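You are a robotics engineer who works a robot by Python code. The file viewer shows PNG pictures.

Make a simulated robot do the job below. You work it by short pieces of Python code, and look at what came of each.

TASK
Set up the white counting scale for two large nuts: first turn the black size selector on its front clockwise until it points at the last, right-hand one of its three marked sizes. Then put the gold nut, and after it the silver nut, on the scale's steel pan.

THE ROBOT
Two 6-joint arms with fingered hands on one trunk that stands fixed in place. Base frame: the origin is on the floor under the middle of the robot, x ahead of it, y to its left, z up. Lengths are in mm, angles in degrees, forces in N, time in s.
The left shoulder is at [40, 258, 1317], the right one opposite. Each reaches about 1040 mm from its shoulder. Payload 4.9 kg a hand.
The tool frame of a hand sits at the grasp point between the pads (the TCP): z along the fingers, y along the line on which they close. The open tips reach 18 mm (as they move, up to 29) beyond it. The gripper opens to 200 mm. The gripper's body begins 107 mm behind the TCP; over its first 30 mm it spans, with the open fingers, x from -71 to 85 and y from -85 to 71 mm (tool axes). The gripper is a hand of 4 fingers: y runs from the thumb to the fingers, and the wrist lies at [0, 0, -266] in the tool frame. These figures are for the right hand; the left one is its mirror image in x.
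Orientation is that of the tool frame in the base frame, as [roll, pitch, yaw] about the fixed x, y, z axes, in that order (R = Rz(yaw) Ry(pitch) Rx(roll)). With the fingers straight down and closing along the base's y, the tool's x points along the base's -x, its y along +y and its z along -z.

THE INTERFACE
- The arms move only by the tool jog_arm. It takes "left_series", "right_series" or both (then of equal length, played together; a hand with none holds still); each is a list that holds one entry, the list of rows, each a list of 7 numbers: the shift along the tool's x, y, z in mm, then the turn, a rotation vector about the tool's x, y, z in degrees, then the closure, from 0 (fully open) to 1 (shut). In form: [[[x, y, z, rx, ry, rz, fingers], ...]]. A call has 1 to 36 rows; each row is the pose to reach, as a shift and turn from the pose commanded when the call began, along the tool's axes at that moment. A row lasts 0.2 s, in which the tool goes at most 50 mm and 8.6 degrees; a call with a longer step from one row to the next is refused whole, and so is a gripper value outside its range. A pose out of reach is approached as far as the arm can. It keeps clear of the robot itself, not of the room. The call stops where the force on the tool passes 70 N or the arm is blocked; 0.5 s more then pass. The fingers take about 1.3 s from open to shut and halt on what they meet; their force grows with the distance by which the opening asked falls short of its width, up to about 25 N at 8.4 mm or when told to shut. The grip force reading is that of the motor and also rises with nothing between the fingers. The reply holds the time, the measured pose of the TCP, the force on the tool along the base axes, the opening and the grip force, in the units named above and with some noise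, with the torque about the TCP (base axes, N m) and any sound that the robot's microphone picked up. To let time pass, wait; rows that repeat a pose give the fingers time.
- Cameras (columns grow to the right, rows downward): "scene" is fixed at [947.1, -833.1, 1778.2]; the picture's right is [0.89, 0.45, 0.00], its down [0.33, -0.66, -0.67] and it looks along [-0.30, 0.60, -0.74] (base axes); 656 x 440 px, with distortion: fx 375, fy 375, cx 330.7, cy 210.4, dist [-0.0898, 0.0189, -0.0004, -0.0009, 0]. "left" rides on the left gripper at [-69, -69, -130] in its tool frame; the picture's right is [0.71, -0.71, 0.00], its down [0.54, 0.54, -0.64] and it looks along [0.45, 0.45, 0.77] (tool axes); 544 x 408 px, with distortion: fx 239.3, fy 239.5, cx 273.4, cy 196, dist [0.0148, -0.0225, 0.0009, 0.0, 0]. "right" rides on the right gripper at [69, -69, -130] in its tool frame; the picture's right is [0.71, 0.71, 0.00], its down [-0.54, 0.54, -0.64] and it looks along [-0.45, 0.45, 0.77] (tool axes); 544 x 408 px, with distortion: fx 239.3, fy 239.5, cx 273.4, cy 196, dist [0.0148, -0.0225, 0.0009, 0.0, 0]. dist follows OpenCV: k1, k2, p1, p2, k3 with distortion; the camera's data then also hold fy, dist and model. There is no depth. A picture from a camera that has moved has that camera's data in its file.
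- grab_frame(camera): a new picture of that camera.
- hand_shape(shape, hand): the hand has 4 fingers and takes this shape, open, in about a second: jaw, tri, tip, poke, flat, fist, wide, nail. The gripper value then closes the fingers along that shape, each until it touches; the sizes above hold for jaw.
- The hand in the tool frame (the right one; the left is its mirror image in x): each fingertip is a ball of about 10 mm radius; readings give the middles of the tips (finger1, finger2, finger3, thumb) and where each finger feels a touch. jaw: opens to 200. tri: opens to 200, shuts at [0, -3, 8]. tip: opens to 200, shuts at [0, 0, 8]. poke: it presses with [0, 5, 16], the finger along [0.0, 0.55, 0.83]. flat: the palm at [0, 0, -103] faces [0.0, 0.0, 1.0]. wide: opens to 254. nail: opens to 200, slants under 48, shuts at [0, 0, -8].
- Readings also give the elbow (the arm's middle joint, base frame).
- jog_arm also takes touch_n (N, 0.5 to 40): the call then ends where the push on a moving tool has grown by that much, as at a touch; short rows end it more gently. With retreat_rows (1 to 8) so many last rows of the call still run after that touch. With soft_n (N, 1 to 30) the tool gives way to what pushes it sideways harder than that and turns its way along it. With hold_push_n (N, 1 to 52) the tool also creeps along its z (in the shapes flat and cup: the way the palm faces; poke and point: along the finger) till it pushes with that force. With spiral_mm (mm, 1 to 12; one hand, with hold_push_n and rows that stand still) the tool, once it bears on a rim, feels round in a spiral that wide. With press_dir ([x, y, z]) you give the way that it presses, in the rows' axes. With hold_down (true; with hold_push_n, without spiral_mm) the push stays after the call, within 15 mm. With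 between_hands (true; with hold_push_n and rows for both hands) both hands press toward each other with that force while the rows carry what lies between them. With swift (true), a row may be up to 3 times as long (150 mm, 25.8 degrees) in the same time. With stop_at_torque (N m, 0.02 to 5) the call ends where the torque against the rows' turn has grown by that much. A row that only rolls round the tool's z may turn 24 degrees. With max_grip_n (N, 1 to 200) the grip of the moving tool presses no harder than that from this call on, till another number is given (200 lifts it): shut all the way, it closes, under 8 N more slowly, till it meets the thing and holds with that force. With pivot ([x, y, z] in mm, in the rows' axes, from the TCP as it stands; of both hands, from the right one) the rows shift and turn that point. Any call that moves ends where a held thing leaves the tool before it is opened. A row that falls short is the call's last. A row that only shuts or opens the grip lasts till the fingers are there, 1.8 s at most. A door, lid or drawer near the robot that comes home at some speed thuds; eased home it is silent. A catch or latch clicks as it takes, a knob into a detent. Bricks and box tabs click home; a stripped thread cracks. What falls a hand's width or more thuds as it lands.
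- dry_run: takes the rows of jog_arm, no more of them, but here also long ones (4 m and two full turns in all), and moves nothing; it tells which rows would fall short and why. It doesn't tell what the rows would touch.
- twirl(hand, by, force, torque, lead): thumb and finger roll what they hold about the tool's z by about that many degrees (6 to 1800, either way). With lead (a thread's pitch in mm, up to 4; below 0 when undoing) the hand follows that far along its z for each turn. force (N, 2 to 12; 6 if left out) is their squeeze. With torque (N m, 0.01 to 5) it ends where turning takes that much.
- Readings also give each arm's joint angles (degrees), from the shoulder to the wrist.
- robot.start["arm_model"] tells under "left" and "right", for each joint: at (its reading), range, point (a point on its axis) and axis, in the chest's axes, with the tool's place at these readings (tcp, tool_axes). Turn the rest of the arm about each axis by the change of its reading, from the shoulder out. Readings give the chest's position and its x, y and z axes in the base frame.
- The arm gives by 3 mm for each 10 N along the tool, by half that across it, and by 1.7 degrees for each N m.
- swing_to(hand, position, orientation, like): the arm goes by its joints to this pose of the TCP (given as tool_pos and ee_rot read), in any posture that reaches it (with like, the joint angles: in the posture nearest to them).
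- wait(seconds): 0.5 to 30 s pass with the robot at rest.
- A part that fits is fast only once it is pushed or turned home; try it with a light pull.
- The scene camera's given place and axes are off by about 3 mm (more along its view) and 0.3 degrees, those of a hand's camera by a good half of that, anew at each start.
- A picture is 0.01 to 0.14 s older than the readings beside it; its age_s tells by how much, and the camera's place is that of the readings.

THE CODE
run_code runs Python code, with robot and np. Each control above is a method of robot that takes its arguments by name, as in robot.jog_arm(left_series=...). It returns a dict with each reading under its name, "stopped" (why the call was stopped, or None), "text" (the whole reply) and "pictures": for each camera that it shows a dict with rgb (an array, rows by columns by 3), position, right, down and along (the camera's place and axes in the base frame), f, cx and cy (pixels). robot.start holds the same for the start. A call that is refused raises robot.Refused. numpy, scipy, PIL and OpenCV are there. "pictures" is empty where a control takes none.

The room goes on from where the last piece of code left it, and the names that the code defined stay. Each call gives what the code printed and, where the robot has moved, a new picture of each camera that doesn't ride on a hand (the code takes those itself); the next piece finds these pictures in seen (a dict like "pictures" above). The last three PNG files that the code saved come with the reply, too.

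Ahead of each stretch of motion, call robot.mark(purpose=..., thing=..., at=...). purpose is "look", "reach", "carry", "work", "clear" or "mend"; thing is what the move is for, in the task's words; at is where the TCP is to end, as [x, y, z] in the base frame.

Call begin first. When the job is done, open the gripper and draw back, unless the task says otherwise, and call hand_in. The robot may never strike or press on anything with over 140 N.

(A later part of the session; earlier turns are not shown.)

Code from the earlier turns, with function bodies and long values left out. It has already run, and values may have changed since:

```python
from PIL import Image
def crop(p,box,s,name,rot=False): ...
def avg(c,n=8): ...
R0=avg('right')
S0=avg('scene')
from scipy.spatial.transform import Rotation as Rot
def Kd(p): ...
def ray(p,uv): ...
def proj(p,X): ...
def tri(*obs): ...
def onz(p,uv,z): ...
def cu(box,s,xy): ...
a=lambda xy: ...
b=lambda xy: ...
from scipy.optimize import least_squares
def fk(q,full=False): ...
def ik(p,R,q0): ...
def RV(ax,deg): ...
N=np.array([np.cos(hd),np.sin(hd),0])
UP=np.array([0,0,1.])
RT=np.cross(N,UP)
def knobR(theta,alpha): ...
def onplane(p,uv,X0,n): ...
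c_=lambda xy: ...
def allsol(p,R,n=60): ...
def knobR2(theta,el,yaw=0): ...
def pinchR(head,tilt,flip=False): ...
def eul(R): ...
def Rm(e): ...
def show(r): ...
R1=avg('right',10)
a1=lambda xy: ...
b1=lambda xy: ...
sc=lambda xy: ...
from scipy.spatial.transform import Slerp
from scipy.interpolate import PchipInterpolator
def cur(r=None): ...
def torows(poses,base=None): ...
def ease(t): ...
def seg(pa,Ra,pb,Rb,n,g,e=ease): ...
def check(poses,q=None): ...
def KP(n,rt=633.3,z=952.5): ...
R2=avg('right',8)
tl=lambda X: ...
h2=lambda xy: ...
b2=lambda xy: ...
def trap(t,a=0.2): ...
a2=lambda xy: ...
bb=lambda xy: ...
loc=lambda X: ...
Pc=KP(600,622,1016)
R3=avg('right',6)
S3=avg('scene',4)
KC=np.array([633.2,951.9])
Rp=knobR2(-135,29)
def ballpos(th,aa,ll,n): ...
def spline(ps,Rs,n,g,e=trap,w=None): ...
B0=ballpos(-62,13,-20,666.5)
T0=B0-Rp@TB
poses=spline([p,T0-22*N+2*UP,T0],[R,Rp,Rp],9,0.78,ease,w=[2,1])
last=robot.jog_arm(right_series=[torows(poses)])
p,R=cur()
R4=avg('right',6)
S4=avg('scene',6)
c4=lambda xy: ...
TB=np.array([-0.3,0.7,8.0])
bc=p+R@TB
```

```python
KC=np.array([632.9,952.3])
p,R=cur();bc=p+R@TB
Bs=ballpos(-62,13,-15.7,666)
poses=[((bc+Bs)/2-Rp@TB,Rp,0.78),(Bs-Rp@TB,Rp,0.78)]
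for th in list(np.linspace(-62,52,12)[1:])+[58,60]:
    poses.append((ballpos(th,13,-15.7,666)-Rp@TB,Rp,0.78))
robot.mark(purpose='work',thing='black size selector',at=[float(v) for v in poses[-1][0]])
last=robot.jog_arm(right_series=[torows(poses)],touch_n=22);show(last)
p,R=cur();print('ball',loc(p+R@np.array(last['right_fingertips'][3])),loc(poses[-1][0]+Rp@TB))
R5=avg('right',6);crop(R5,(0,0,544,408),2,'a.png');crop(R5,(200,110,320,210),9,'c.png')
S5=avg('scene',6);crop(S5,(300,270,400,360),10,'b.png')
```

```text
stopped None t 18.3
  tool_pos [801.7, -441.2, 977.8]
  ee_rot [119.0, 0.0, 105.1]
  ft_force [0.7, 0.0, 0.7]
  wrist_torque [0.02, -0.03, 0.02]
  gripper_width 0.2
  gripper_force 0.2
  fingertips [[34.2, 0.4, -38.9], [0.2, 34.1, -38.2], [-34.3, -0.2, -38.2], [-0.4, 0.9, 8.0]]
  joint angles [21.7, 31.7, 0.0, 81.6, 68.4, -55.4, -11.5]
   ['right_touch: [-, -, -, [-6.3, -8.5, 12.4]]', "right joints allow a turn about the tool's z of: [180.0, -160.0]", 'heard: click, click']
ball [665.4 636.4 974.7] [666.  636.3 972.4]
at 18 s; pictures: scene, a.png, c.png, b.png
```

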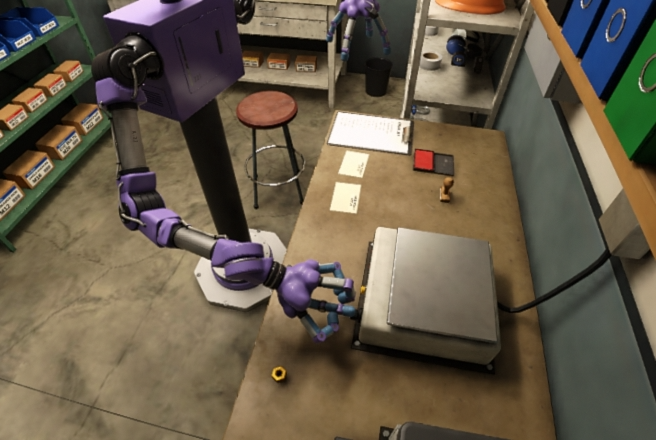

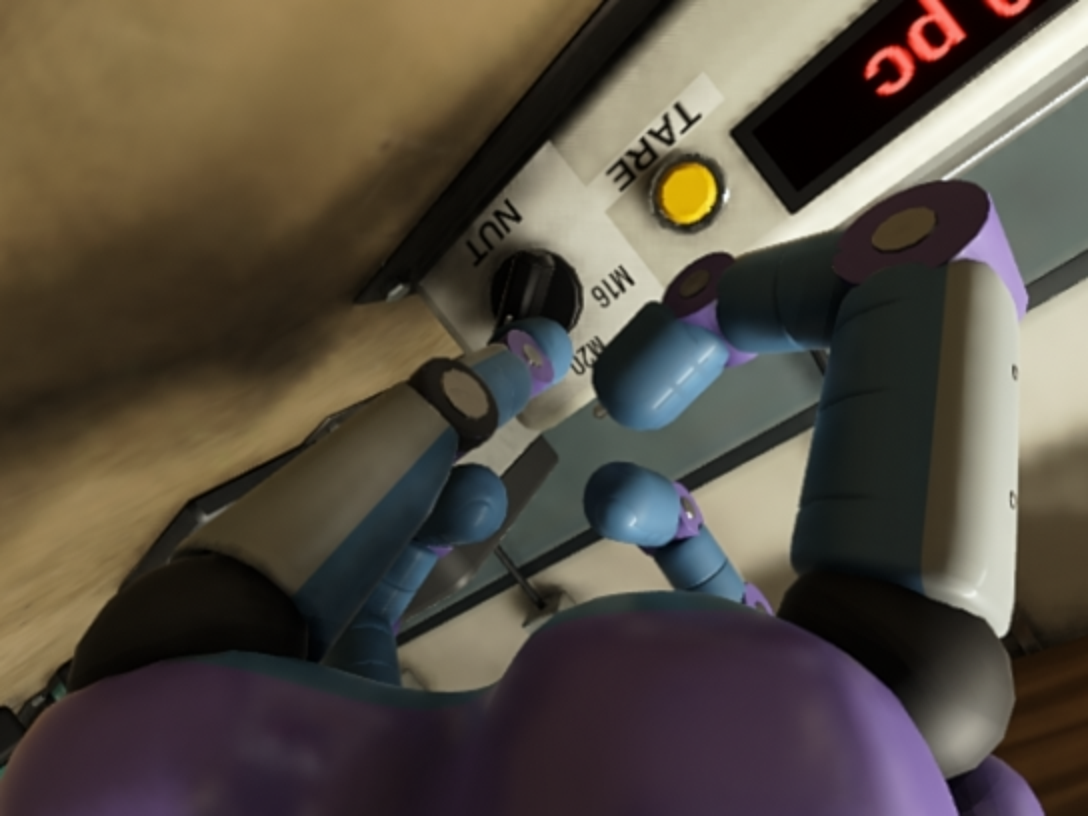

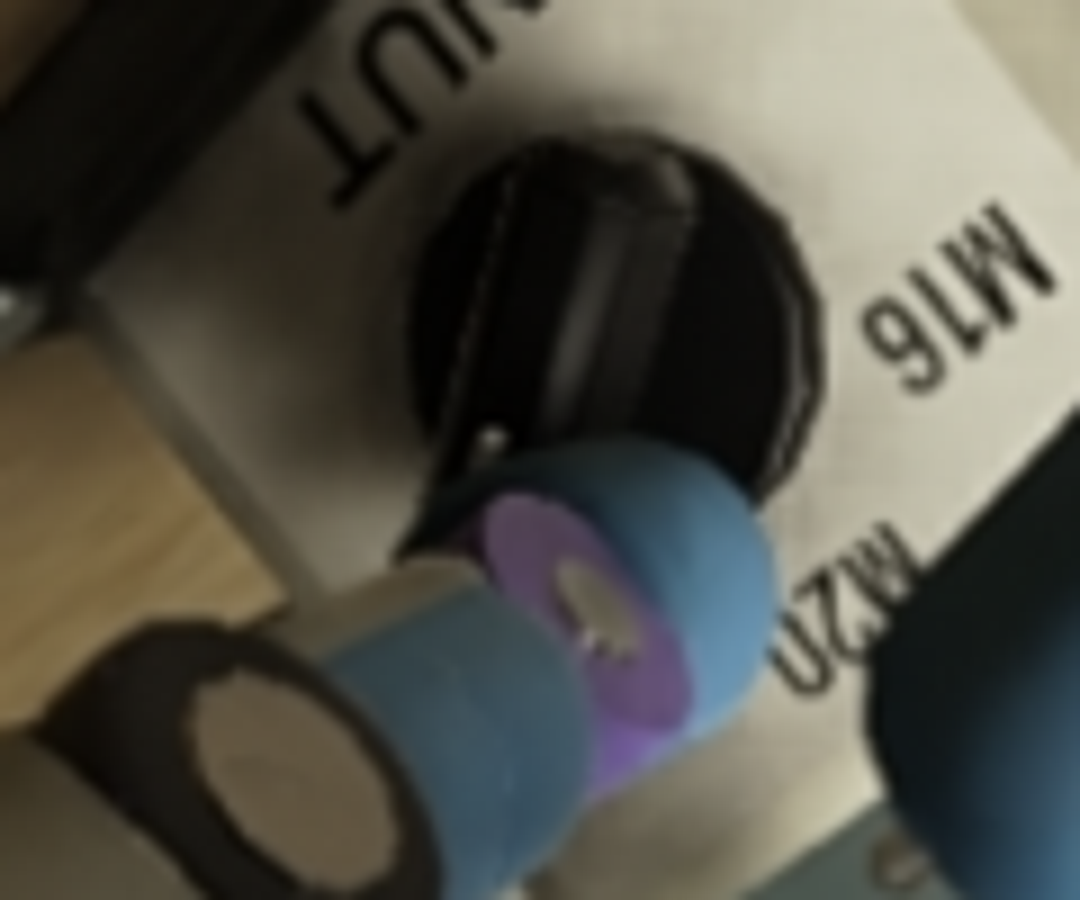

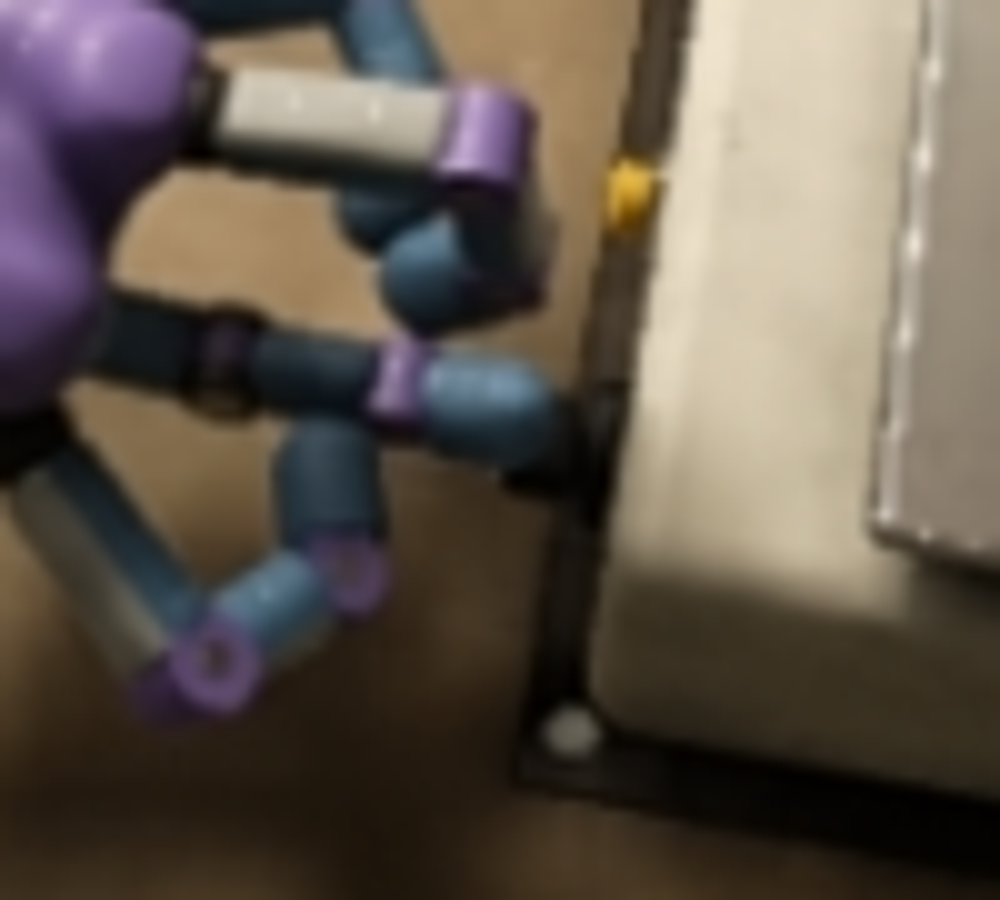

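```python
c5=lambda xy:cu((200,110),9,xy)
for e0,e1 in [((512,185),(445,420)),((607,215),(545,420))]:
    A=loc(onplane(R5,c5(e0),N*661,N));B=loc(onplane(R5,c5(e1),N*661,N));d=B-A
    print(A,B,np.degrees(np.arctan2(d[1],d[2])))
print('ptr',loc(onplane(R5,c5((490,432)),N*661,N)))
print('M16',loc(onplane(R5,c5((955,300)),N*690,N)),'M20',loc(onplane(R5,c5((845,610)),N*690,N)))
pts=np.array([loc(onplane(R5,c5(u),N*690,N))[1:] for u in [(625,128),(700,150),(770,205),(820,310),(815,420),(765,500)]])
print(least_squares(lambda x:np.linalg.norm(pts-x[:2],axis=1)-x[2],[635,955,18]).x)
# original pointer angle by the same means
for Rx,cc,e0,e1 in [(R4,c4,(465,765),(622,762)),(R2,a2,(303,658),(291,490))]:
    A=loc(onplane(Rx,cc(e0),N*661,N));B=loc(onplane(Rx,cc(e1),N*661,N));d=B-A;print('before',np.degrees(np.arctan2(d[1],d[2])))
im=R5['rgb'][110:210,200:320].astype(float);im=(np.clip(im/90,0,1)**0.6*255).astype(np.uint8)
Image.fromarray(im).resize((1080,900),Image.BICUBIC).save('a.png')
```

```text
[661.  623.4 943.7] [661.  639.5 952.9] 60.287056567804065
[661.  619.1 950.1] [661.  632.9 958. ] 60.11016897675966
ptr [661.  637.1 955.9]
M16 [690.  610.1 968.9] M20 [690.  634.3 983.6]
[635.8 953.5  18.4]
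before -58.145685842141006
before -60.98461362579723
at 18 s; pictures: a.png
```

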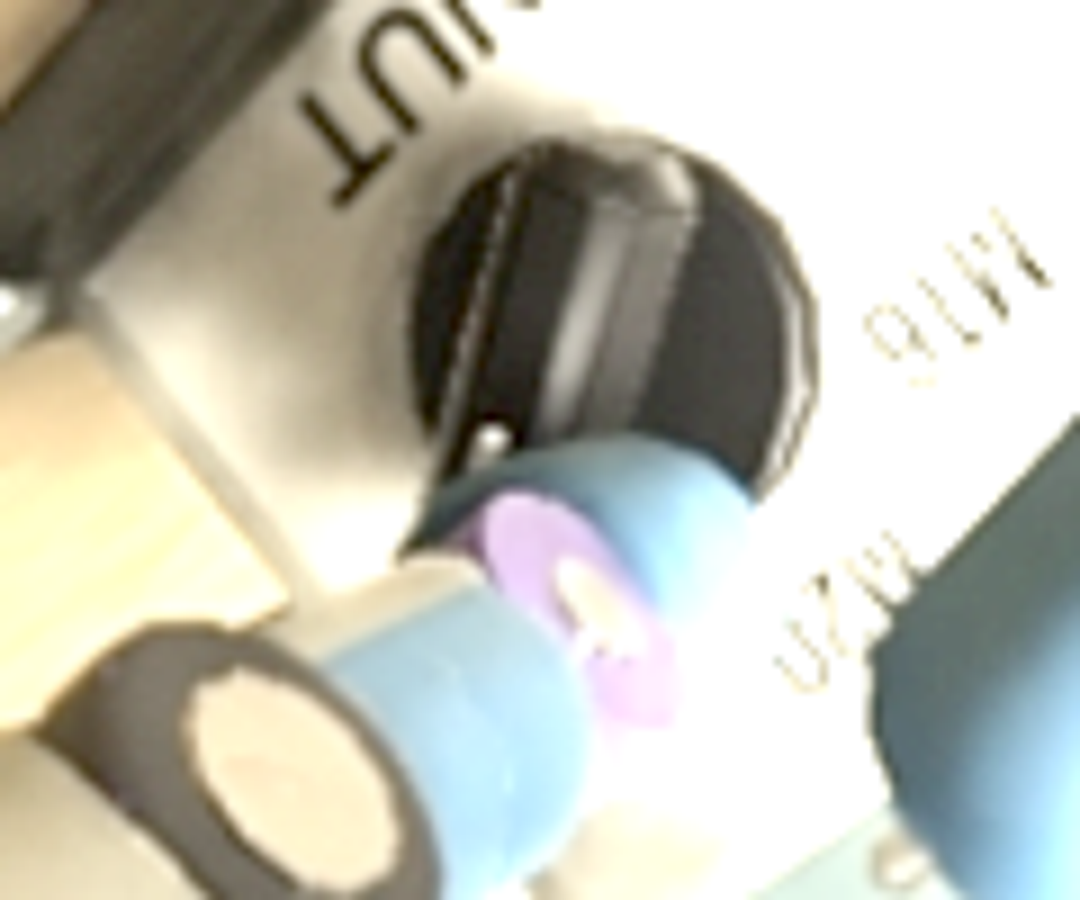

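```python
g1=lambda xy:cu((232,238),20,xy)
def hexfit(X):
    X=np.array(X);c=X.mean(0);an=np.degrees(np.arctan2((X-c)[:,1],(X-c)[:,0]))
    m=np.degrees(np.angle(np.exp(6j*np.radians(an)).mean()))/6
    return c.round(1),np.linalg.norm(X-c,axis=1).mean().round(1),round(m,1)
for z in (915,917,919):
    print(z,hexfit([onz(R1,g1(q),z) for q in [(470,185),(597,283),(597,505),(452,660),(330,575),(333,318)]]))
for z in (899,901,903): print(z,[onz(R1,g1(q),z) for q in [(190,310),(188,535)]])
print([onz(R1,g1(q),917) for q in [(333,318),(330,575)]])
for q in [(613,418),(683,483),(643,345),(620,332)]: print('tray',onz(R1,h2(q),910),onz(R1,h2(q),930))
for q in [(0,443),(300,562),(515,648)]: 
    X=onz(R1,h2(q),901);print('edge',X,X@N)
# drawer handles
for q in [(295,258),(385,262),(325,227),(403,232)]:
    print('handle',[loc(onplane(R0,h2(q),N*n_,N)) for n_ in (425,440,455)])
G=np.array([714.8,-627.3,901.])
for hdg,tilt in [(-11,8),(-11,12),(-11,16)]:
    Rn=pinchR(hdg,tilt)
    print(tilt,[ik(G+UP*h-8*Rn[:,2],Rn,[44,34,0,54,60,-107,-65]) for h in (12,90,160)])
```

```text
915 (array([ 717.7, -626.5,  915. ]), np.float64(17.5), np.float64(-15.1))
917 (array([ 716.7, -624.7,  917. ]), np.float64(17.3), np.float64(-15.1))
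919 (array([ 715.6, -622.9,  919. ]), np.float64(17.2), np.float64(-15.1))
899 [array([ 713.3, -610.5,  899. ]), array([ 701.5, -622.9,  899. ])]
901 [array([ 712.3, -609. ,  901. ]), array([ 700.6, -621.3,  901. ])]
903 [array([ 711.4, -607.4,  903. ]), array([ 699.7, -619.6,  903. ])]
[array([ 713.1, -607.9,  917. ]), array([ 700. , -621.5,  917. ])]
tray [ 884.2 -678.4  910. ] [ 861.4 -656.8  930. ]
tray [ 946.3 -852.8  910. ] [ 918.9 -818.3  930. ]
tray [ 989.5 -662.4  910. ] [ 958.9 -642.   930. ]
tray [ 959.1 -622.1  910. ] [ 930.7 -604.7  930. ]
edge [ 570.7 -394.1  901. ] 447.4225351394997
edge [ 606.8 -524.5  901. ] 448.01188696377073
edge [ 657.1 -719.6  901. ] 445.4518371556133
handle [array([425. , 796.4, 828.4]), array([440. , 812.6, 797.5]), array([455. , 828.8, 766.6])]
handle [array([425. , 680.9, 824.9]), array([440. , 691.2, 793.8]), array([455. , 701.4, 762.7])]
handle [array([425. , 795.3, 720.9]), array([440. , 811.5, 684.4]), array([455. , 827.7, 647.9])]
handle [array([425. , 680.8, 721.8]), array([440. , 691. , 685.4]), array([455. , 701.2, 648.9])]
8 [(array([  53.8,   31.4,    0. ,   41.1,   55.8, -110.7,  -66.4]), np.float64(4.999983430874111e-13)), (array([  57.5,   32.6,    0. ,   46.1,   62.1, -123.2,  -58.8]), np.float64(4.282849252962761e-13)), (array([  63.2,   32.8,    0. ,   47. ,   66.6, -133.5,  -52.8]), np.float64(7.390175267215925e-12))]
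12 [(array([  48. ,   33.1,    0. ,   49.4,   59. , -109. ,  -65. ]), np.float64(1.0324281363539537e-11)), (array([  52.2,   34.4,    0. ,   53.7,   65.1, -121. ,  -57.8]), np.float64(2.781601739117645e-12)), (array([  58. ,   34.6,    0. ,   54.6,   69.7, -131.4,  -51.8]), np.float64(7.618183013330539e-13))]
16 [(array([  42.9,   34.7,    0. ,   56. ,   61. , -105.7,  -64.5]), np.float64(6.268285806503847e-13)), (array([  47.4,   36.2,    0. ,   60. ,   67. , -117.5,  -57.5]), np.float64(6.756793390042761e-13)), (array([  53.3,   36.6,    0. ,   61. ,   71.7, -127.8,  -51.7]), np.float64(9.367963162110173e-13))]
at 18 s; pictures: none, as the robot has not moved
```

```python
G=np.array([715.8,-625.8,901.]);TILT=22
Rn=pinchR(-15,TILT)
Hg=G+UP*11.5-8*Rn[:,2]-Rn[:,2]*45+UP*40
p,R=cur()
p1=p-N*30+UP*8
robot.mark(purpose='clear',thing='black size selector',at=[float(v) for v in p1])
poses=spline([p,p1,(p1+Hg)/2-N*15+UP*25,Hg],[R,R,Slerp([0,1],Rot.from_matrix([R,Rn]))(0.5).as_matrix(),Rn],21,0.78,lambda t:trap(t,.15),w=[1,3,3])
check(poses)
rows=np.array(torows(poses));print(np.linalg.norm(np.diff(rows[:,:3],axis=0),axis=1).max(),max(np.degrees(Rot.from_matrix(poses[i][1].T@poses[i+1][1]).magnitude()) for i in range(len(poses)-1)))
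for x in poses[::2]: print(loc(x[0]))
print(robot.dry_run(right_series=[torows(poses)])['text'])
```

```text
ik worst 0.0 max dq 4.8 end [  37.2   40.5    0.    73.4   70.1 -112.4  -50.2]
16.368865326025425 5.0495966368823355
[656.  635.6 978.3]
[640.3 634.6 982.1]
[619.2 639.1 989.4]
[ 598.2  654.7 1000.2]
[ 577.6  677.3 1011.1]
[ 559.6  700.8 1018. ]
[ 545.3  720.6 1018.5]
[ 532.2  739.7 1016.5]
[ 520.7  758.6 1011.9]
[ 512.1  775.6 1004.9]
[ 509.5  781.6 1001.6]
every row is in reach
right fingertips at the last pose, as now bent (base frame): [[653.0, -609.0, 1024.0], [692.0, -584.0, 1036.0], [714.0, -625.0, 1050.0], [700.0, -622.0, 993.0]]
at 18 s; pictures: scene
```

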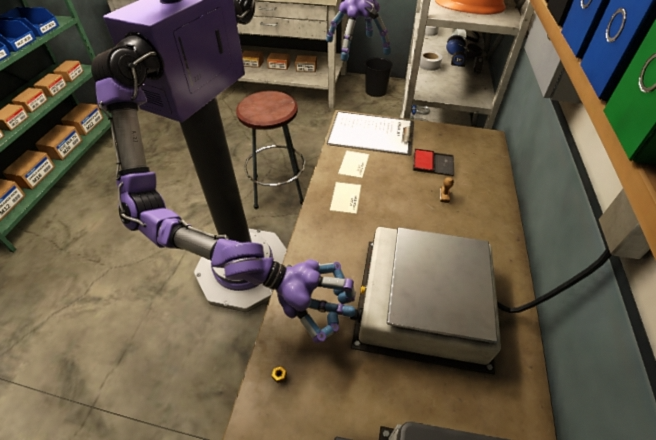

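```python
p1=p-N*38+UP*10
robot.mark(purpose='clear',thing='black size selector',at=[float(v) for v in p1])
last=robot.jog_arm(right_series=[torows(seg(p,R,p1,R,3,0.78))]);show(last)
R6=robot.grab_frame(camera='right')['pictures']['right'];crop(R6,(200,70,340,200),7,'c.png',True)
p,R=cur()
robot.mark(purpose='reach',thing='gold nut',at=[float(v) for v in G+UP*11.5-8*Rn[:,2]])
poses=spline([p,(p+Hg)/2-N*10+UP*20,Hg],[R,Slerp([0,1],Rot.from_matrix([R,Rn]))(0.5).as_matrix(),Rn],13,0.78,trap,w=[1,1])
last=robot.jog_arm(right_series=[torows(poses)]);show(last)
last=robot.hand_shape(shape='tip',hand='right');show(last)
R7=avg('right',8);crop(R7,(0,0,544,408),2,'a.png')
```

```text
stopped None t 19.4
  tool_pos [763.9, -450.2, 987.2]
  ee_rot [119.0, 0.0, 105.0]
  ft_force [-0.4, -0.1, -0.4]
  wrist_torque [0.04, 0.04, -0.02]
  gripper_width 0.2
  gripper_force 0.0
  fingertips [[34.2, 0.4, -38.9], [0.2, 34.1, -38.2], [-34.3, -0.2, -38.2], [-0.4, 0.9, 8.0]]
  joint angles [15.1, 37.9, 0.0, 89.2, 71.0, -53.7, -6.9]
   ["right joints allow a turn about the tool's z of: [180.0, -160.0]"]
stopped None t 22.4
  tool_pos [698.0, -620.8, 1001.2]
  ee_rot [-180.0, 21.9, 165.4]
  ft_force [1.0, 0.4, 0.1]
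  wrist_torque [-0.01, 0.05, 0.0]
  gripper_width 0.2
  gripper_force 0.0
  fingertips [[34.2, 0.4, -38.9], [0.2, 34.1, -38.2], [-34.3, -0.2, -38.2], [-0.4, 0.9, 8.0]]
  joint angles [37.8, 40.3, 0.0, 72.6, 69.8, -112.3, -51.1]
   ["right joints allow a turn about the tool's z of: [220.0, -120.0]"]
stopped None t 23.3
  tool_pos [697.9, -620.7, 1001.0]
  ee_rot [-179.9, 21.9, 165.3]
  ft_force [-0.6, -0.4, -0.7]
  wrist_torque [-0.05, -0.03, 0.04]
  gripper_width 193.8
  gripper_force 0.0
  fingertips [[142.5, -0.3, -12.0], [-0.2, 107.8, 8.3], [-142.9, -0.1, -11.5], [0.0, -106.6, 9.4]]
  joint angles [37.7, 40.3, 0.0, 72.7, 69.7, -112.3, -51.0]
   []
at 23 s; pictures: scene, c.png, a.png
```

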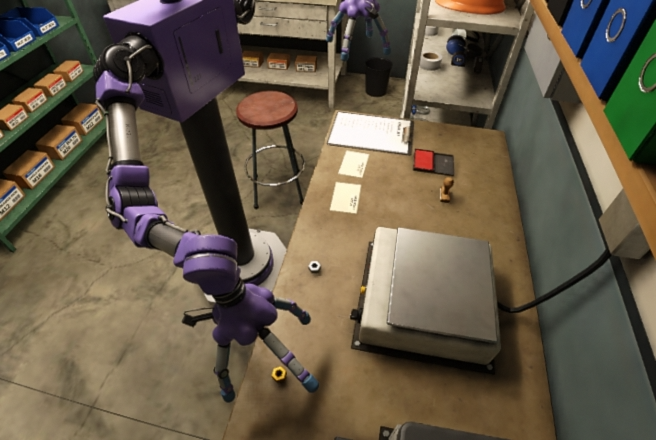

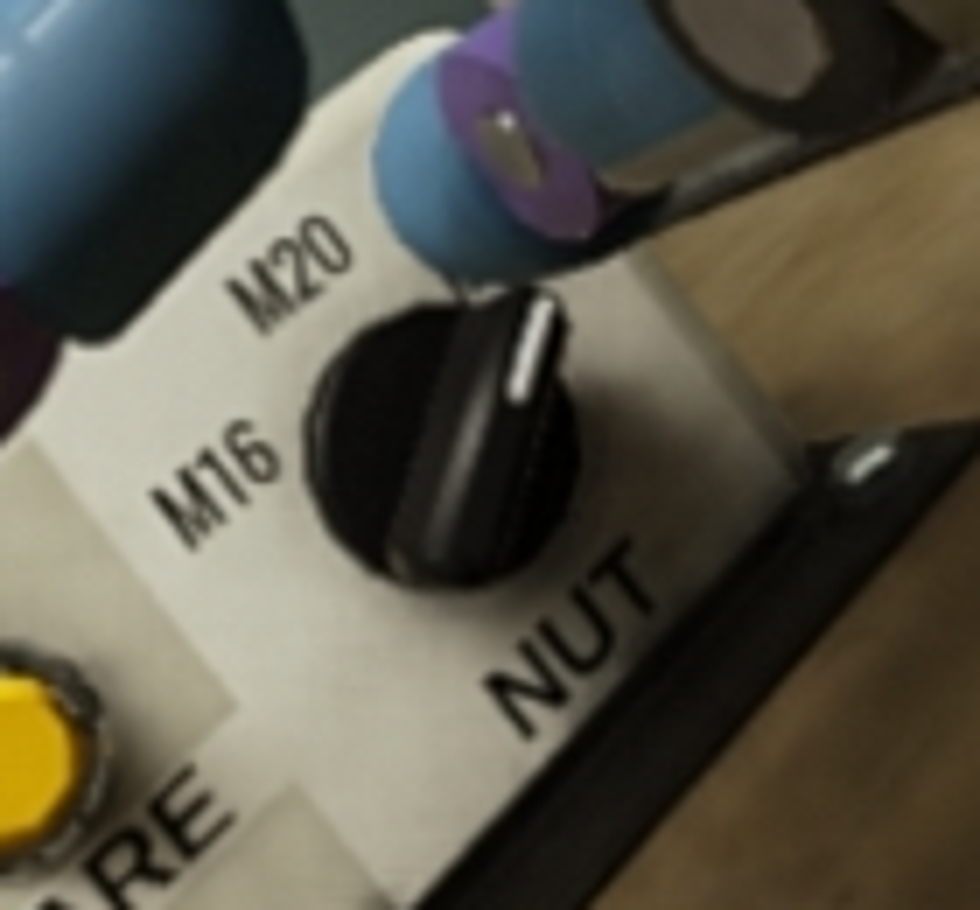

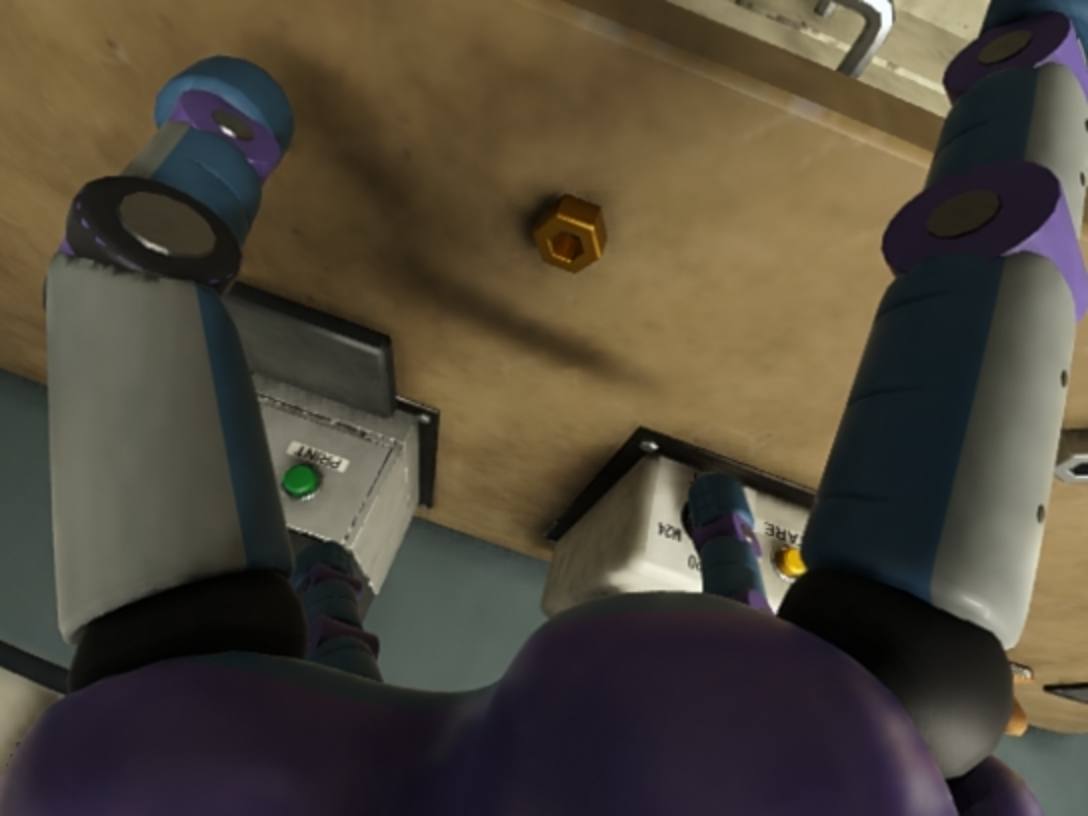

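```python
crop(R7,(260,92,310,142),20,'a.png')
crop(R7,(305,200,345,240),20,'b.png')
crop(R7,(380,0,480,100),9,'c.png')
```

```text
at 23 s; pictures: a.png, b.png, c.png
```

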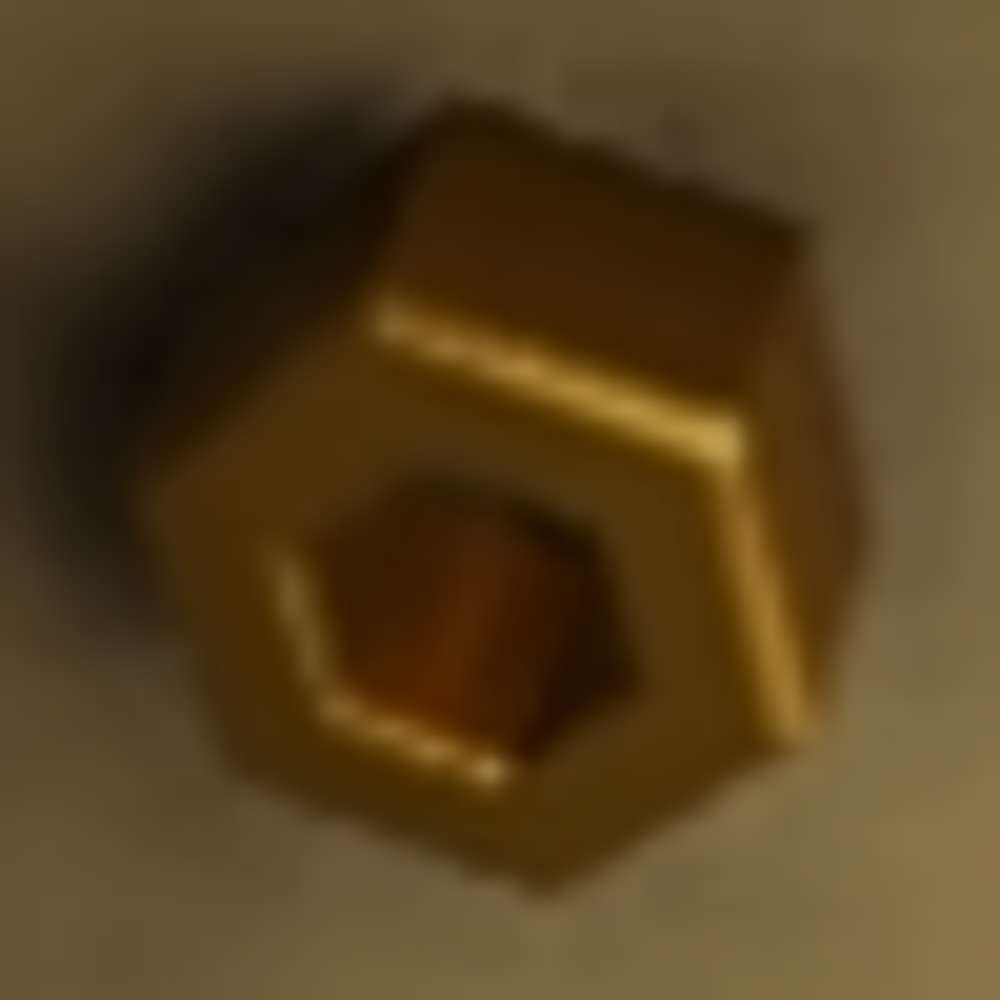

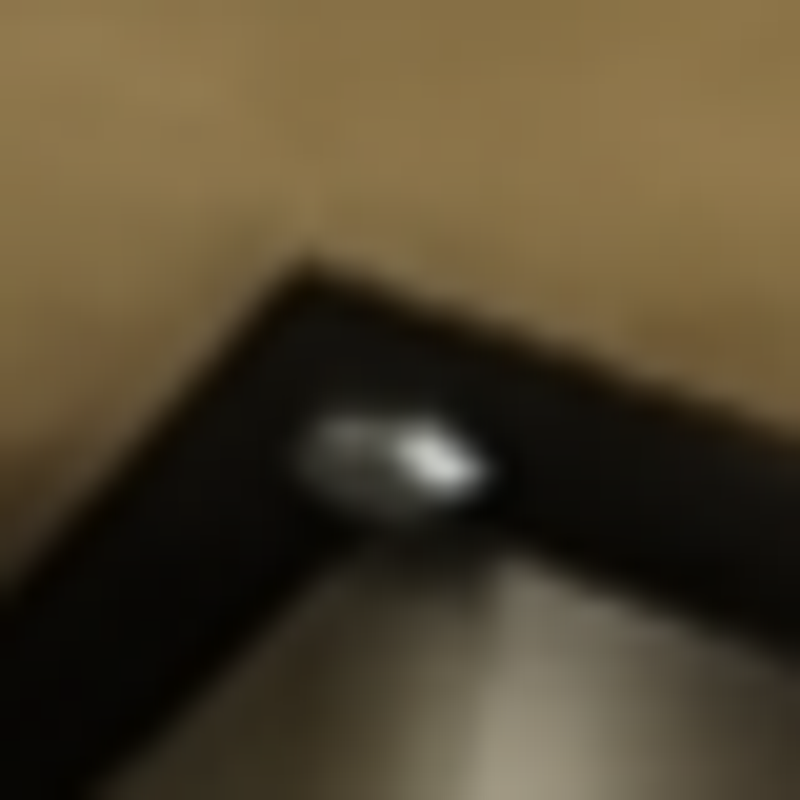

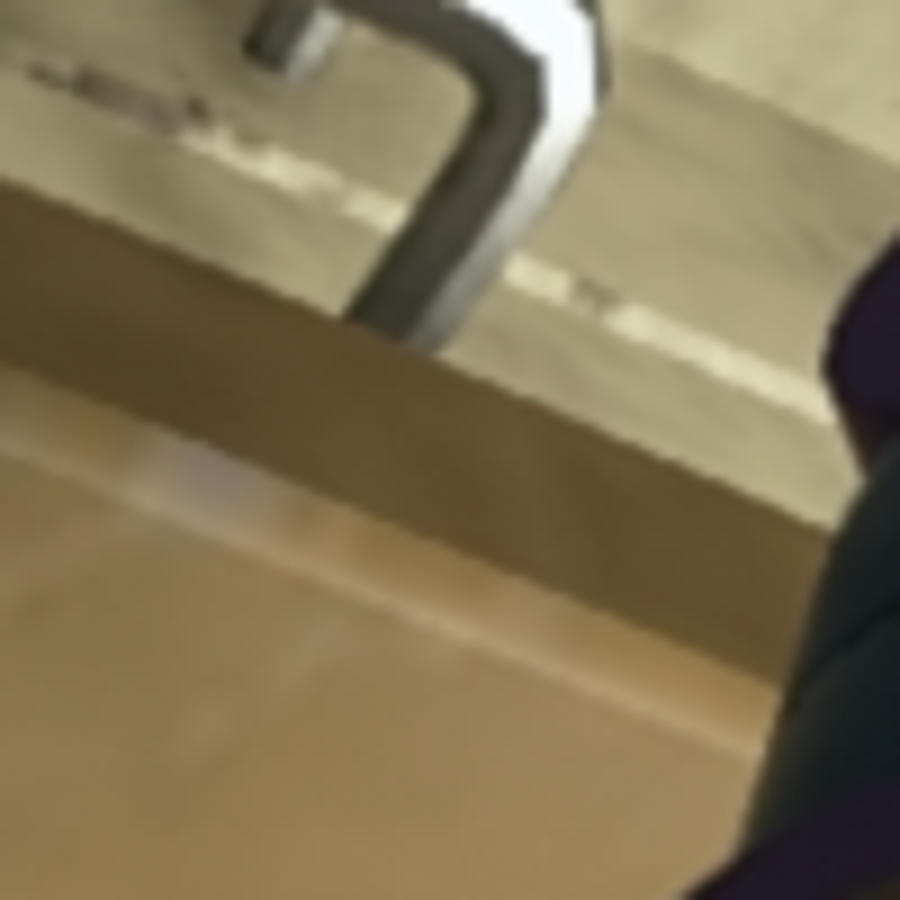

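```python
g7=lambda xy:cu((260,92),20,xy)
top7=[(375,310),(738,425),(810,745),(545,900),(225,765),(140,500)]
for z in (915,917,919): print(z,hexfit([onz(R7,g7(q),z) for q in top7]))
print('top c',tri((R7,g7((465,625))),(R1,g1((468,425)))))
print('v165 top',tri((R7,g7((738,425))),(R1,g1((330,575)))),'bottom',tri((R7,g7((810,228))),(R1,g1((188,535)))))
print('v105 top',tri((R7,g7((810,745))),(R1,g1((333,318)))),'bottom',tri((R7,g7((872,530))),(R1,g1((190,310)))))
print('plate corner',tri((R7,cu((305,200),20,(305,250))),(R1,a1((470,1015))),(R2,bb((432,960)))))
e7=lambda xy:cu((380,0),9,xy)
for q in [(0,365),(780,690)]: print('edge',loc(onz(R7,e7(q),898)))
X,e=tri((R7,e7((560,50))),(R0,h2((383,263))));print('handle',loc(X),e)
Tg=G+UP*11.5-8*Rn[:,2]
print('near spare',loc(Tg+Rn@[145,0,-14]),'far',loc(Tg+Rn@[-145,0,-14]))
```

```text
915 (array([ 724.4, -624.9,  915. ]), np.float64(17.1), np.float64(-15.3))
917 (array([ 722.7, -625.3,  917. ]), np.float64(16.9), np.float64(-15.3))
919 (array([ 721. , -625.6,  919. ]), np.float64(16.7), np.float64(-15.3))
top c (array([ 718.3, -625.3,  919. ]), [2.6, 2.6])
v165 top (array([ 701.4, -621.2,  919.1]), [2.3, 2.3]) bottom (array([ 702.1, -620.8,  903.2]), [2.3, 2.3])
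v105 top (array([ 715. , -608.8,  917.7]), [2.1, 2.1]) bottom (array([ 714.2, -609.3,  902.5]), [2.4, 2.4])
plate corner (array([ 836.7, -496.1,  901.6]), [2.3, 1.5, 0.9])
edge [451.2 747.1 898. ]
edge [451.4 678.6 898. ]
handle [440.7 692.6 797.7] [1.0, 1.0]
near spare [403.4 719.8 878.6] far [635.8 855.1 987.2]
at 23 s; pictures: none, as the robot has not moved
```

```python
OBS={
'corner':[(R7,cu((305,200),20,(305,250))),(R1,a1((470,1015))),(R2,bb((432,960))),(R0,a((78,80))),(S0,b((97,802)))],
'screw':[(R7,cu((305,200),20,(392,468))),(R1,a1((466,908))),(R2,bb((438,862))),(R0,a((117,115))),(S0,b((132,769)))],
'gold':[(R7,g7((465,625))),(R1,g1((468,425))),(R0,cu((127,159),20,(395,445))),(S0,cu((259,354),20,(397,385)))],
'g165t':[(R7,g7((738,425))),(R1,g1((330,575)))],'g165b':[(R7,g7((810,228))),(R1,g1((188,535)))],
'g105t':[(R7,g7((810,745))),(R1,g1((333,318)))],'g105b':[(R7,g7((872,530))),(R1,g1((190,310)))],
'p1':[(R4,c4((622,762))),(R2,a2((291,490))),(R1,b1((287,485)))],
'p2':[(R4,c4((465,765))),(R2,a2((303,658))),(R1,b1((340,675)))],
'M16':[(R2,a2((395,130))),(R1,a1((432,415))),(R0,c_((555,218))),(R5,c5((955,300)))],
'btn':[(R1,a1((165,222))),(R0,c_((300,285))),(S0,b((155,446))),(R2,bb((273,182)))],
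'silver':[(R0,cu((240,169),20,(420,437))),(S0,cu((294,246),20,(410,392)))],
'screwL':[(R0,a((988,156))),(S0,b((222,176)))],
'panFL':[(R0,a((946,520))),(S0,b((380,77)))],
'panBR':[(R0,a((185,830))),(S0,b((968,755)))],
}
def fix(pc,x):
    M=np.stack([pc['right'],pc['down'],pc['along']],1)
    M2=M@Rot.from_rotvec(np.radians(x[3:6])).as_matrix()
    q=dict(pc);q['position']=pc['position']+M@x[:3];q['right'],q['down'],q['along']=M2.T
    return q
names=list(OBS)
def res(x):
    out=[x[:3]/1.7,x[3:6]/.18,x[6:9]/3,x[9:12]/.3]
    for i,n_ in enumerate(names):
        X=x[12+3*i:15+3*i]
        for pc,uv in OBS[n_]:
            q=fix(pc,x[6:12] if pc['f']>300 else x[:6])
            out.append((proj(q,X)[0]-uv)/0.5)
    return np.concatenate(out)
x0=np.r_[np.zeros(12),np.concatenate([tri(*OBS[n_])[0] for n_ in names])]
sol=least_squares(res,x0,loss='soft_l1');X=sol.x
np.set_printoptions(precision=2)
print('hand',X[:6],'scene',X[6:12],'rms',np.sqrt(np.mean(sol.fun**2)),np.sqrt(np.mean(res(x0)**2)))
np.set_printoptions(precision=1)
for i,n_ in enumerate(names): print(n_,X[12+3*i:15+3*i])
HC=X[:6].copy();SC=X[6:12].copy()
print((proj(fix(R4,HC),np.array([798.3,-418.9,937.7])+Rm([119.1,0.2,105.4])@TB)-[220,130]+.5)*9)
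```

```text
hand [ 2.22 -2.41 -2.45 -0.2  -0.07 -0.12] scene [1.21 0.56 1.16 0.04 0.34 0.14] rms 0.5126215788987077 2.0672901420746603
corner [ 836.7 -495.1  902.6]
screw [ 844.4 -478.8  909.5]
gold [ 717.6 -625.5  918.9]
g165t [ 700.5 -621.3  919. ]
g165b [ 701.1 -621.   903.3]
g105t [ 714.2 -608.8  917.5]
g105b [ 713.4 -609.3  902.4]
p1 [ 802.3 -422.2  962.4]
p2 [ 805.7 -433.8  955.4]
M16 [ 826.8 -404.7  968.5]
btn [ 803.9 -369.7  962.9]
silver [ 651.6 -332.3  917.5]
screwL [ 763.8 -188.   909.8]
panFL [ 828.1 -184.2 1014.6]
panBR [1125.  -389.1 1014.7]
[[461.4 439.1]]
at 23 s; pictures: none, as the robot has not moved
```

```python
G=np.array([718.0,-625.5,902.6]);Rn=pinchR(-15.2,TILT)
Tg=G+UP*13-8*Rn[:,2]
robot.mark(purpose='reach',thing='gold nut',at=[float(v) for v in Tg])
p,R=cur()
poses=spline([p,Tg+UP*30,Tg],[R,Rn,Rn],9,lambda t:min(0.74,0.74*t/0.55),ease,w=[1.3,1])
last=robot.jog_arm(right_series=[torows(poses)]);show(last)
R8=avg('right',6);crop(R8,(0,0,544,408),2,'a.png');crop(R8,(215,125,335,235),9,'b.png')
print(Tg)
```

```text
stopped None t 25.7
  tool_pos [715.3, -625.2, 922.6]
  ee_rot [179.9, 21.8, 164.8]
  ft_force [0.4, 0.0, 0.4]
  wrist_torque [0.0, 0.03, 0.0]
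  gripper_width 55.8
  gripper_force 0.1
  fingertips [[142.5, -0.3, -12.0], [-0.3, 37.1, 8.1], [-145.3, 0.0, -12.8], [-0.3, -40.2, 8.6]]
  joint angles [37.1, 36.2, 0.0, 63.7, 60.1, -99.9, -59.8]
   ["right joints allow a turn about the tool's z of: [230.0, -110.0]"]
[ 715.1 -624.7  923. ]
at 26 s; pictures: scene, a.png, b.png
```

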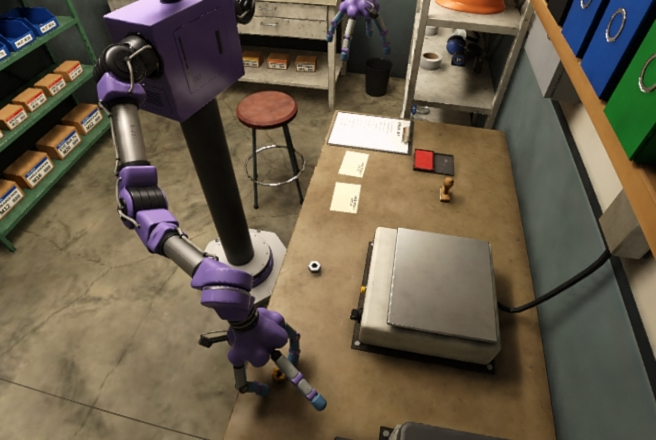

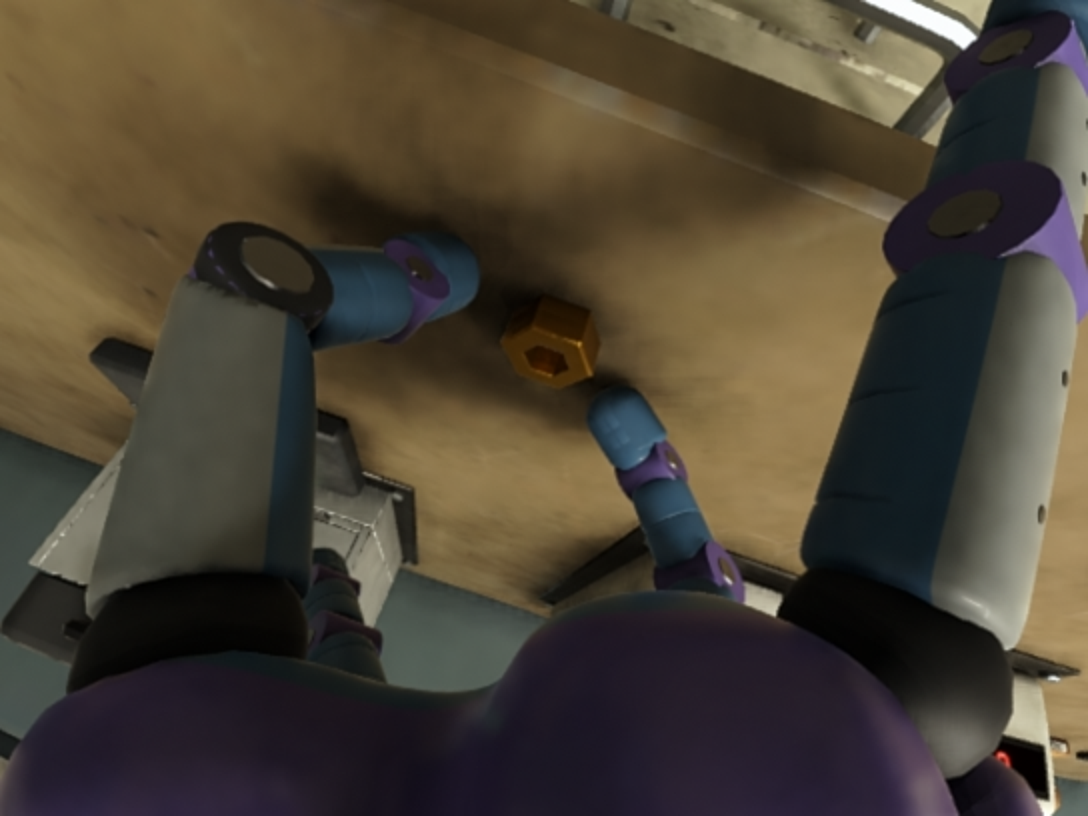

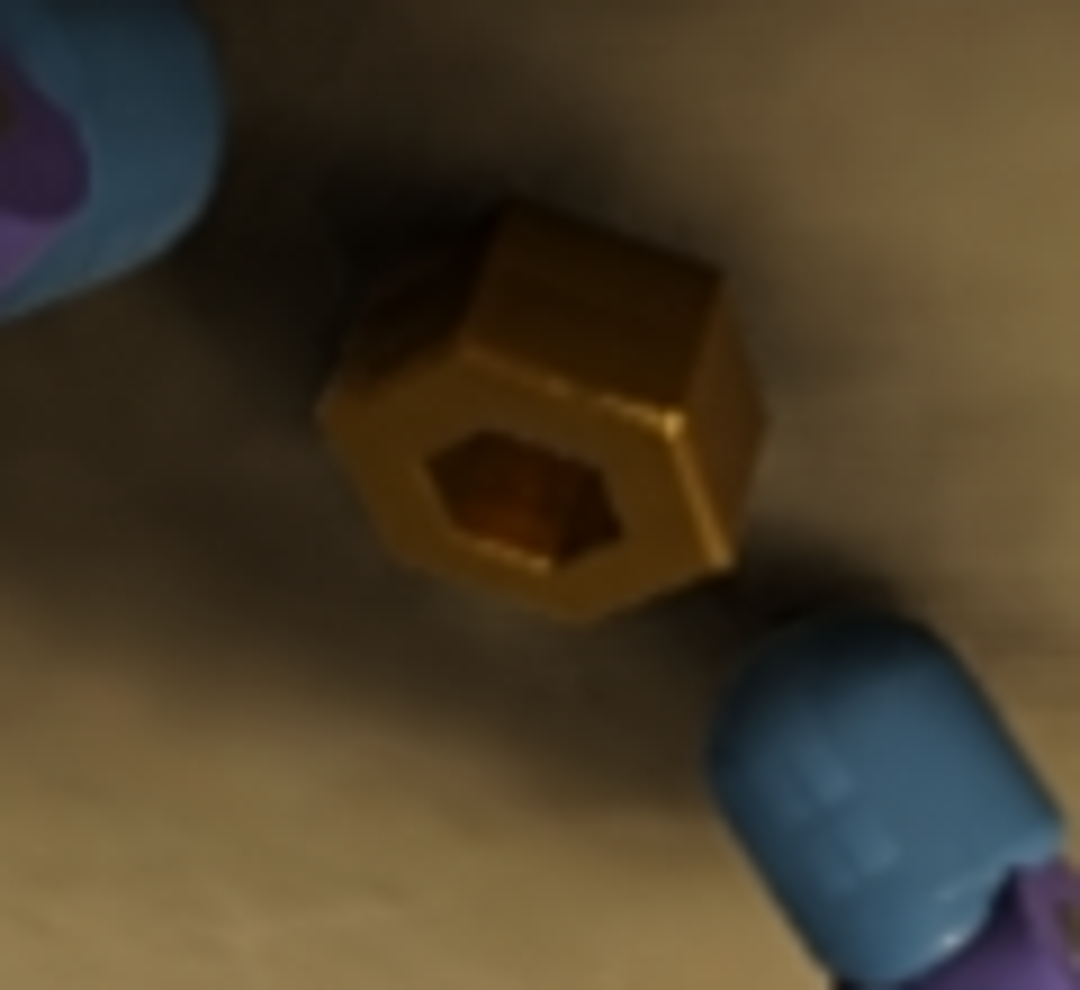

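```python
g8=lambda xy:cu((215,125),9,xy)
p,R=cur()
for nm,F in (('raw',lambda q:q),('fix',lambda q:fix(q,HC))):
    Xc,e=tri((F(R8),g8((522,495))),(F(R7),g7((465,625))))
    print(nm,'top',Xc,e,'v',tri((F(R8),g8((675,418))),(F(R7),g7((738,425)))),tri((F(R8),g8((722,270))),(F(R7),g7((810,228)))))
    for z in (916.5,918.5,920.5): print('   ',z,hexfit([onz(F(R8),g8(q),z) for q in [(468,345),(675,418),(730,565),(578,625),(400,555),(318,408)]]))
    print('   f2 px',(proj(F(R8),p+R@[-0.3,36,8])-[215,125]+.5)*9,'th px',(proj(F(R8),p+R@[-0.3,-36,8])-[215,125]+.5)*9)
print('pinch centre',p+R@[0,0,8])
```

```text
raw top [ 724.6 -625.   915.4] [0.1, 0.1] v (array([ 706.3, -620.9,  916.3]), [0.1, 0.1]) (array([ 707.6, -620.3,  899.3]), [0.1, 0.1])
    916.5 (array([ 722.6, -625.4,  916.5]), np.float64(17.2), np.float64(-16.1))
    918.5 (array([ 720. , -626.1,  918.5]), np.float64(16.8), np.float64(-16.1))
    920.5 (array([ 717.4, -626.8,  920.5]), np.float64(16.5), np.float64(-16.1))
   f2 px [[841.6 695.9]] th px [[190.5 156.4]]
fix top [ 721.9 -624.6  914.2] [0.0, 0.0] v (array([ 703.5, -620.5,  914.9]), [0.0, 0.0]) (array([ 704.9, -619.9,  897.8]), [0.0, 0.0])
    916.5 (array([ 718.2, -625.4,  916.5]), np.float64(17.1), np.float64(-16.0))
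    918.5 (array([ 715.6, -626.1,  918.5]), np.float64(16.8), np.float64(-16.0))
    920.5 (array([ 713. , -626.8,  920.5]), np.float64(16.4), np.float64(-16.0))
   f2 px [[814.7 716.1]] th px [[168.6 189.3]]
pinch centre [ 718.2 -626.   915.2]
at 26 s; pictures: none, as the robot has not moved
```

```python
hv=np.array([np.cos(np.radians(-15.2)),np.sin(np.radians(-15.2)),0])
poses=[(p+hv*1.5-UP*d,R,0.74) for d in (2,3.5,5)]
last=robot.jog_arm(right_series=[torows(poses)],touch_n=1.5);show(last)
```

```text
stopped stopped in row 3 (right hand): the force on the tool changed by as much as was asked; the commanded pose now lies on the row's line, as far along as the tool got t 27.0
  tool_pos [717.8, -627.4, 920.5]
  ee_rot [179.9, 21.8, 164.8]
  ft_force [0.1, 0.4, -0.1]
  wrist_torque [-0.03, -0.01, -0.01]
  gripper_width 52.8
  gripper_force 0.0
  fingertips [[145.7, -0.4, -13.4], [-0.5, 35.8, 7.5], [-145.3, 0.0, -12.8], [0.0, -35.1, 8.2]]
  joint angles [37.3, 35.9, 0.0, 63.0, 59.5, -99.2, -60.3]
   ['right_touch: [-, -, -, [6.2, -36.8, 19.3]]', "right joints allow a turn about the tool's z of: [230.0, -110.0]", "stopped in row 3 (right hand): the force on the tool changed by as much as was asked; the commanded pose now lies on the row's line, as far along as the tool got"]
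at 27 s; pictures: scene
```

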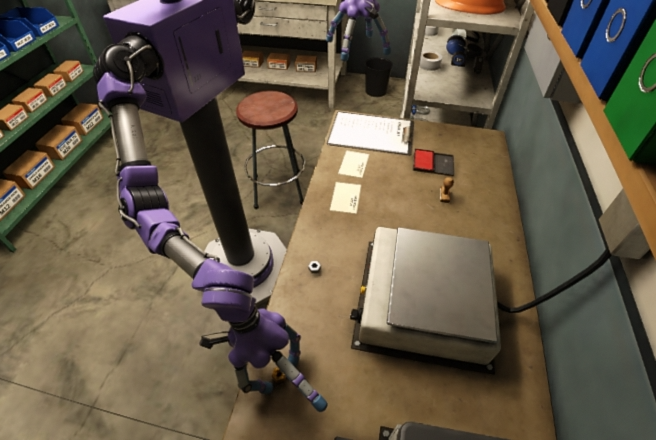

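```python
last=robot.jog_arm(right_series=[[[0,0,0,0,0,0,1.0]]],max_grip_n=12);show(last)
R9=avg('right',3);crop(R9,(205,115,335,235),8,'b.png')
```

```text
stopped None t 28.9
  tool_pos [717.8, -627.4, 920.2]
  ee_rot [179.9, 21.8, 164.8]
  ft_force [0.8, 0.4, -1.3]
  wrist_torque [0.02, -0.04, -0.02]
  gripper_width 28.7
  gripper_force 5.5
  fingertips [[131.6, 0.1, -1.8], [0.0, 25.3, 7.1], [-131.0, 0.5, -1.5], [0.6, -20.9, 7.1]]
  joint angles [37.3, 35.9, 0.0, 62.9, 59.5, -99.2, -60.4]
   ['right_mean force: [-0.04, -0.09, 0.32]', 'right_touch: [-, [0.0, 17.1, 6.5], -, [0.2, -13.5, 7.8]]', "right joints allow a turn about the tool's z of: [230.0, -110.0]"]
at 29 s; pictures: scene, b.png
```

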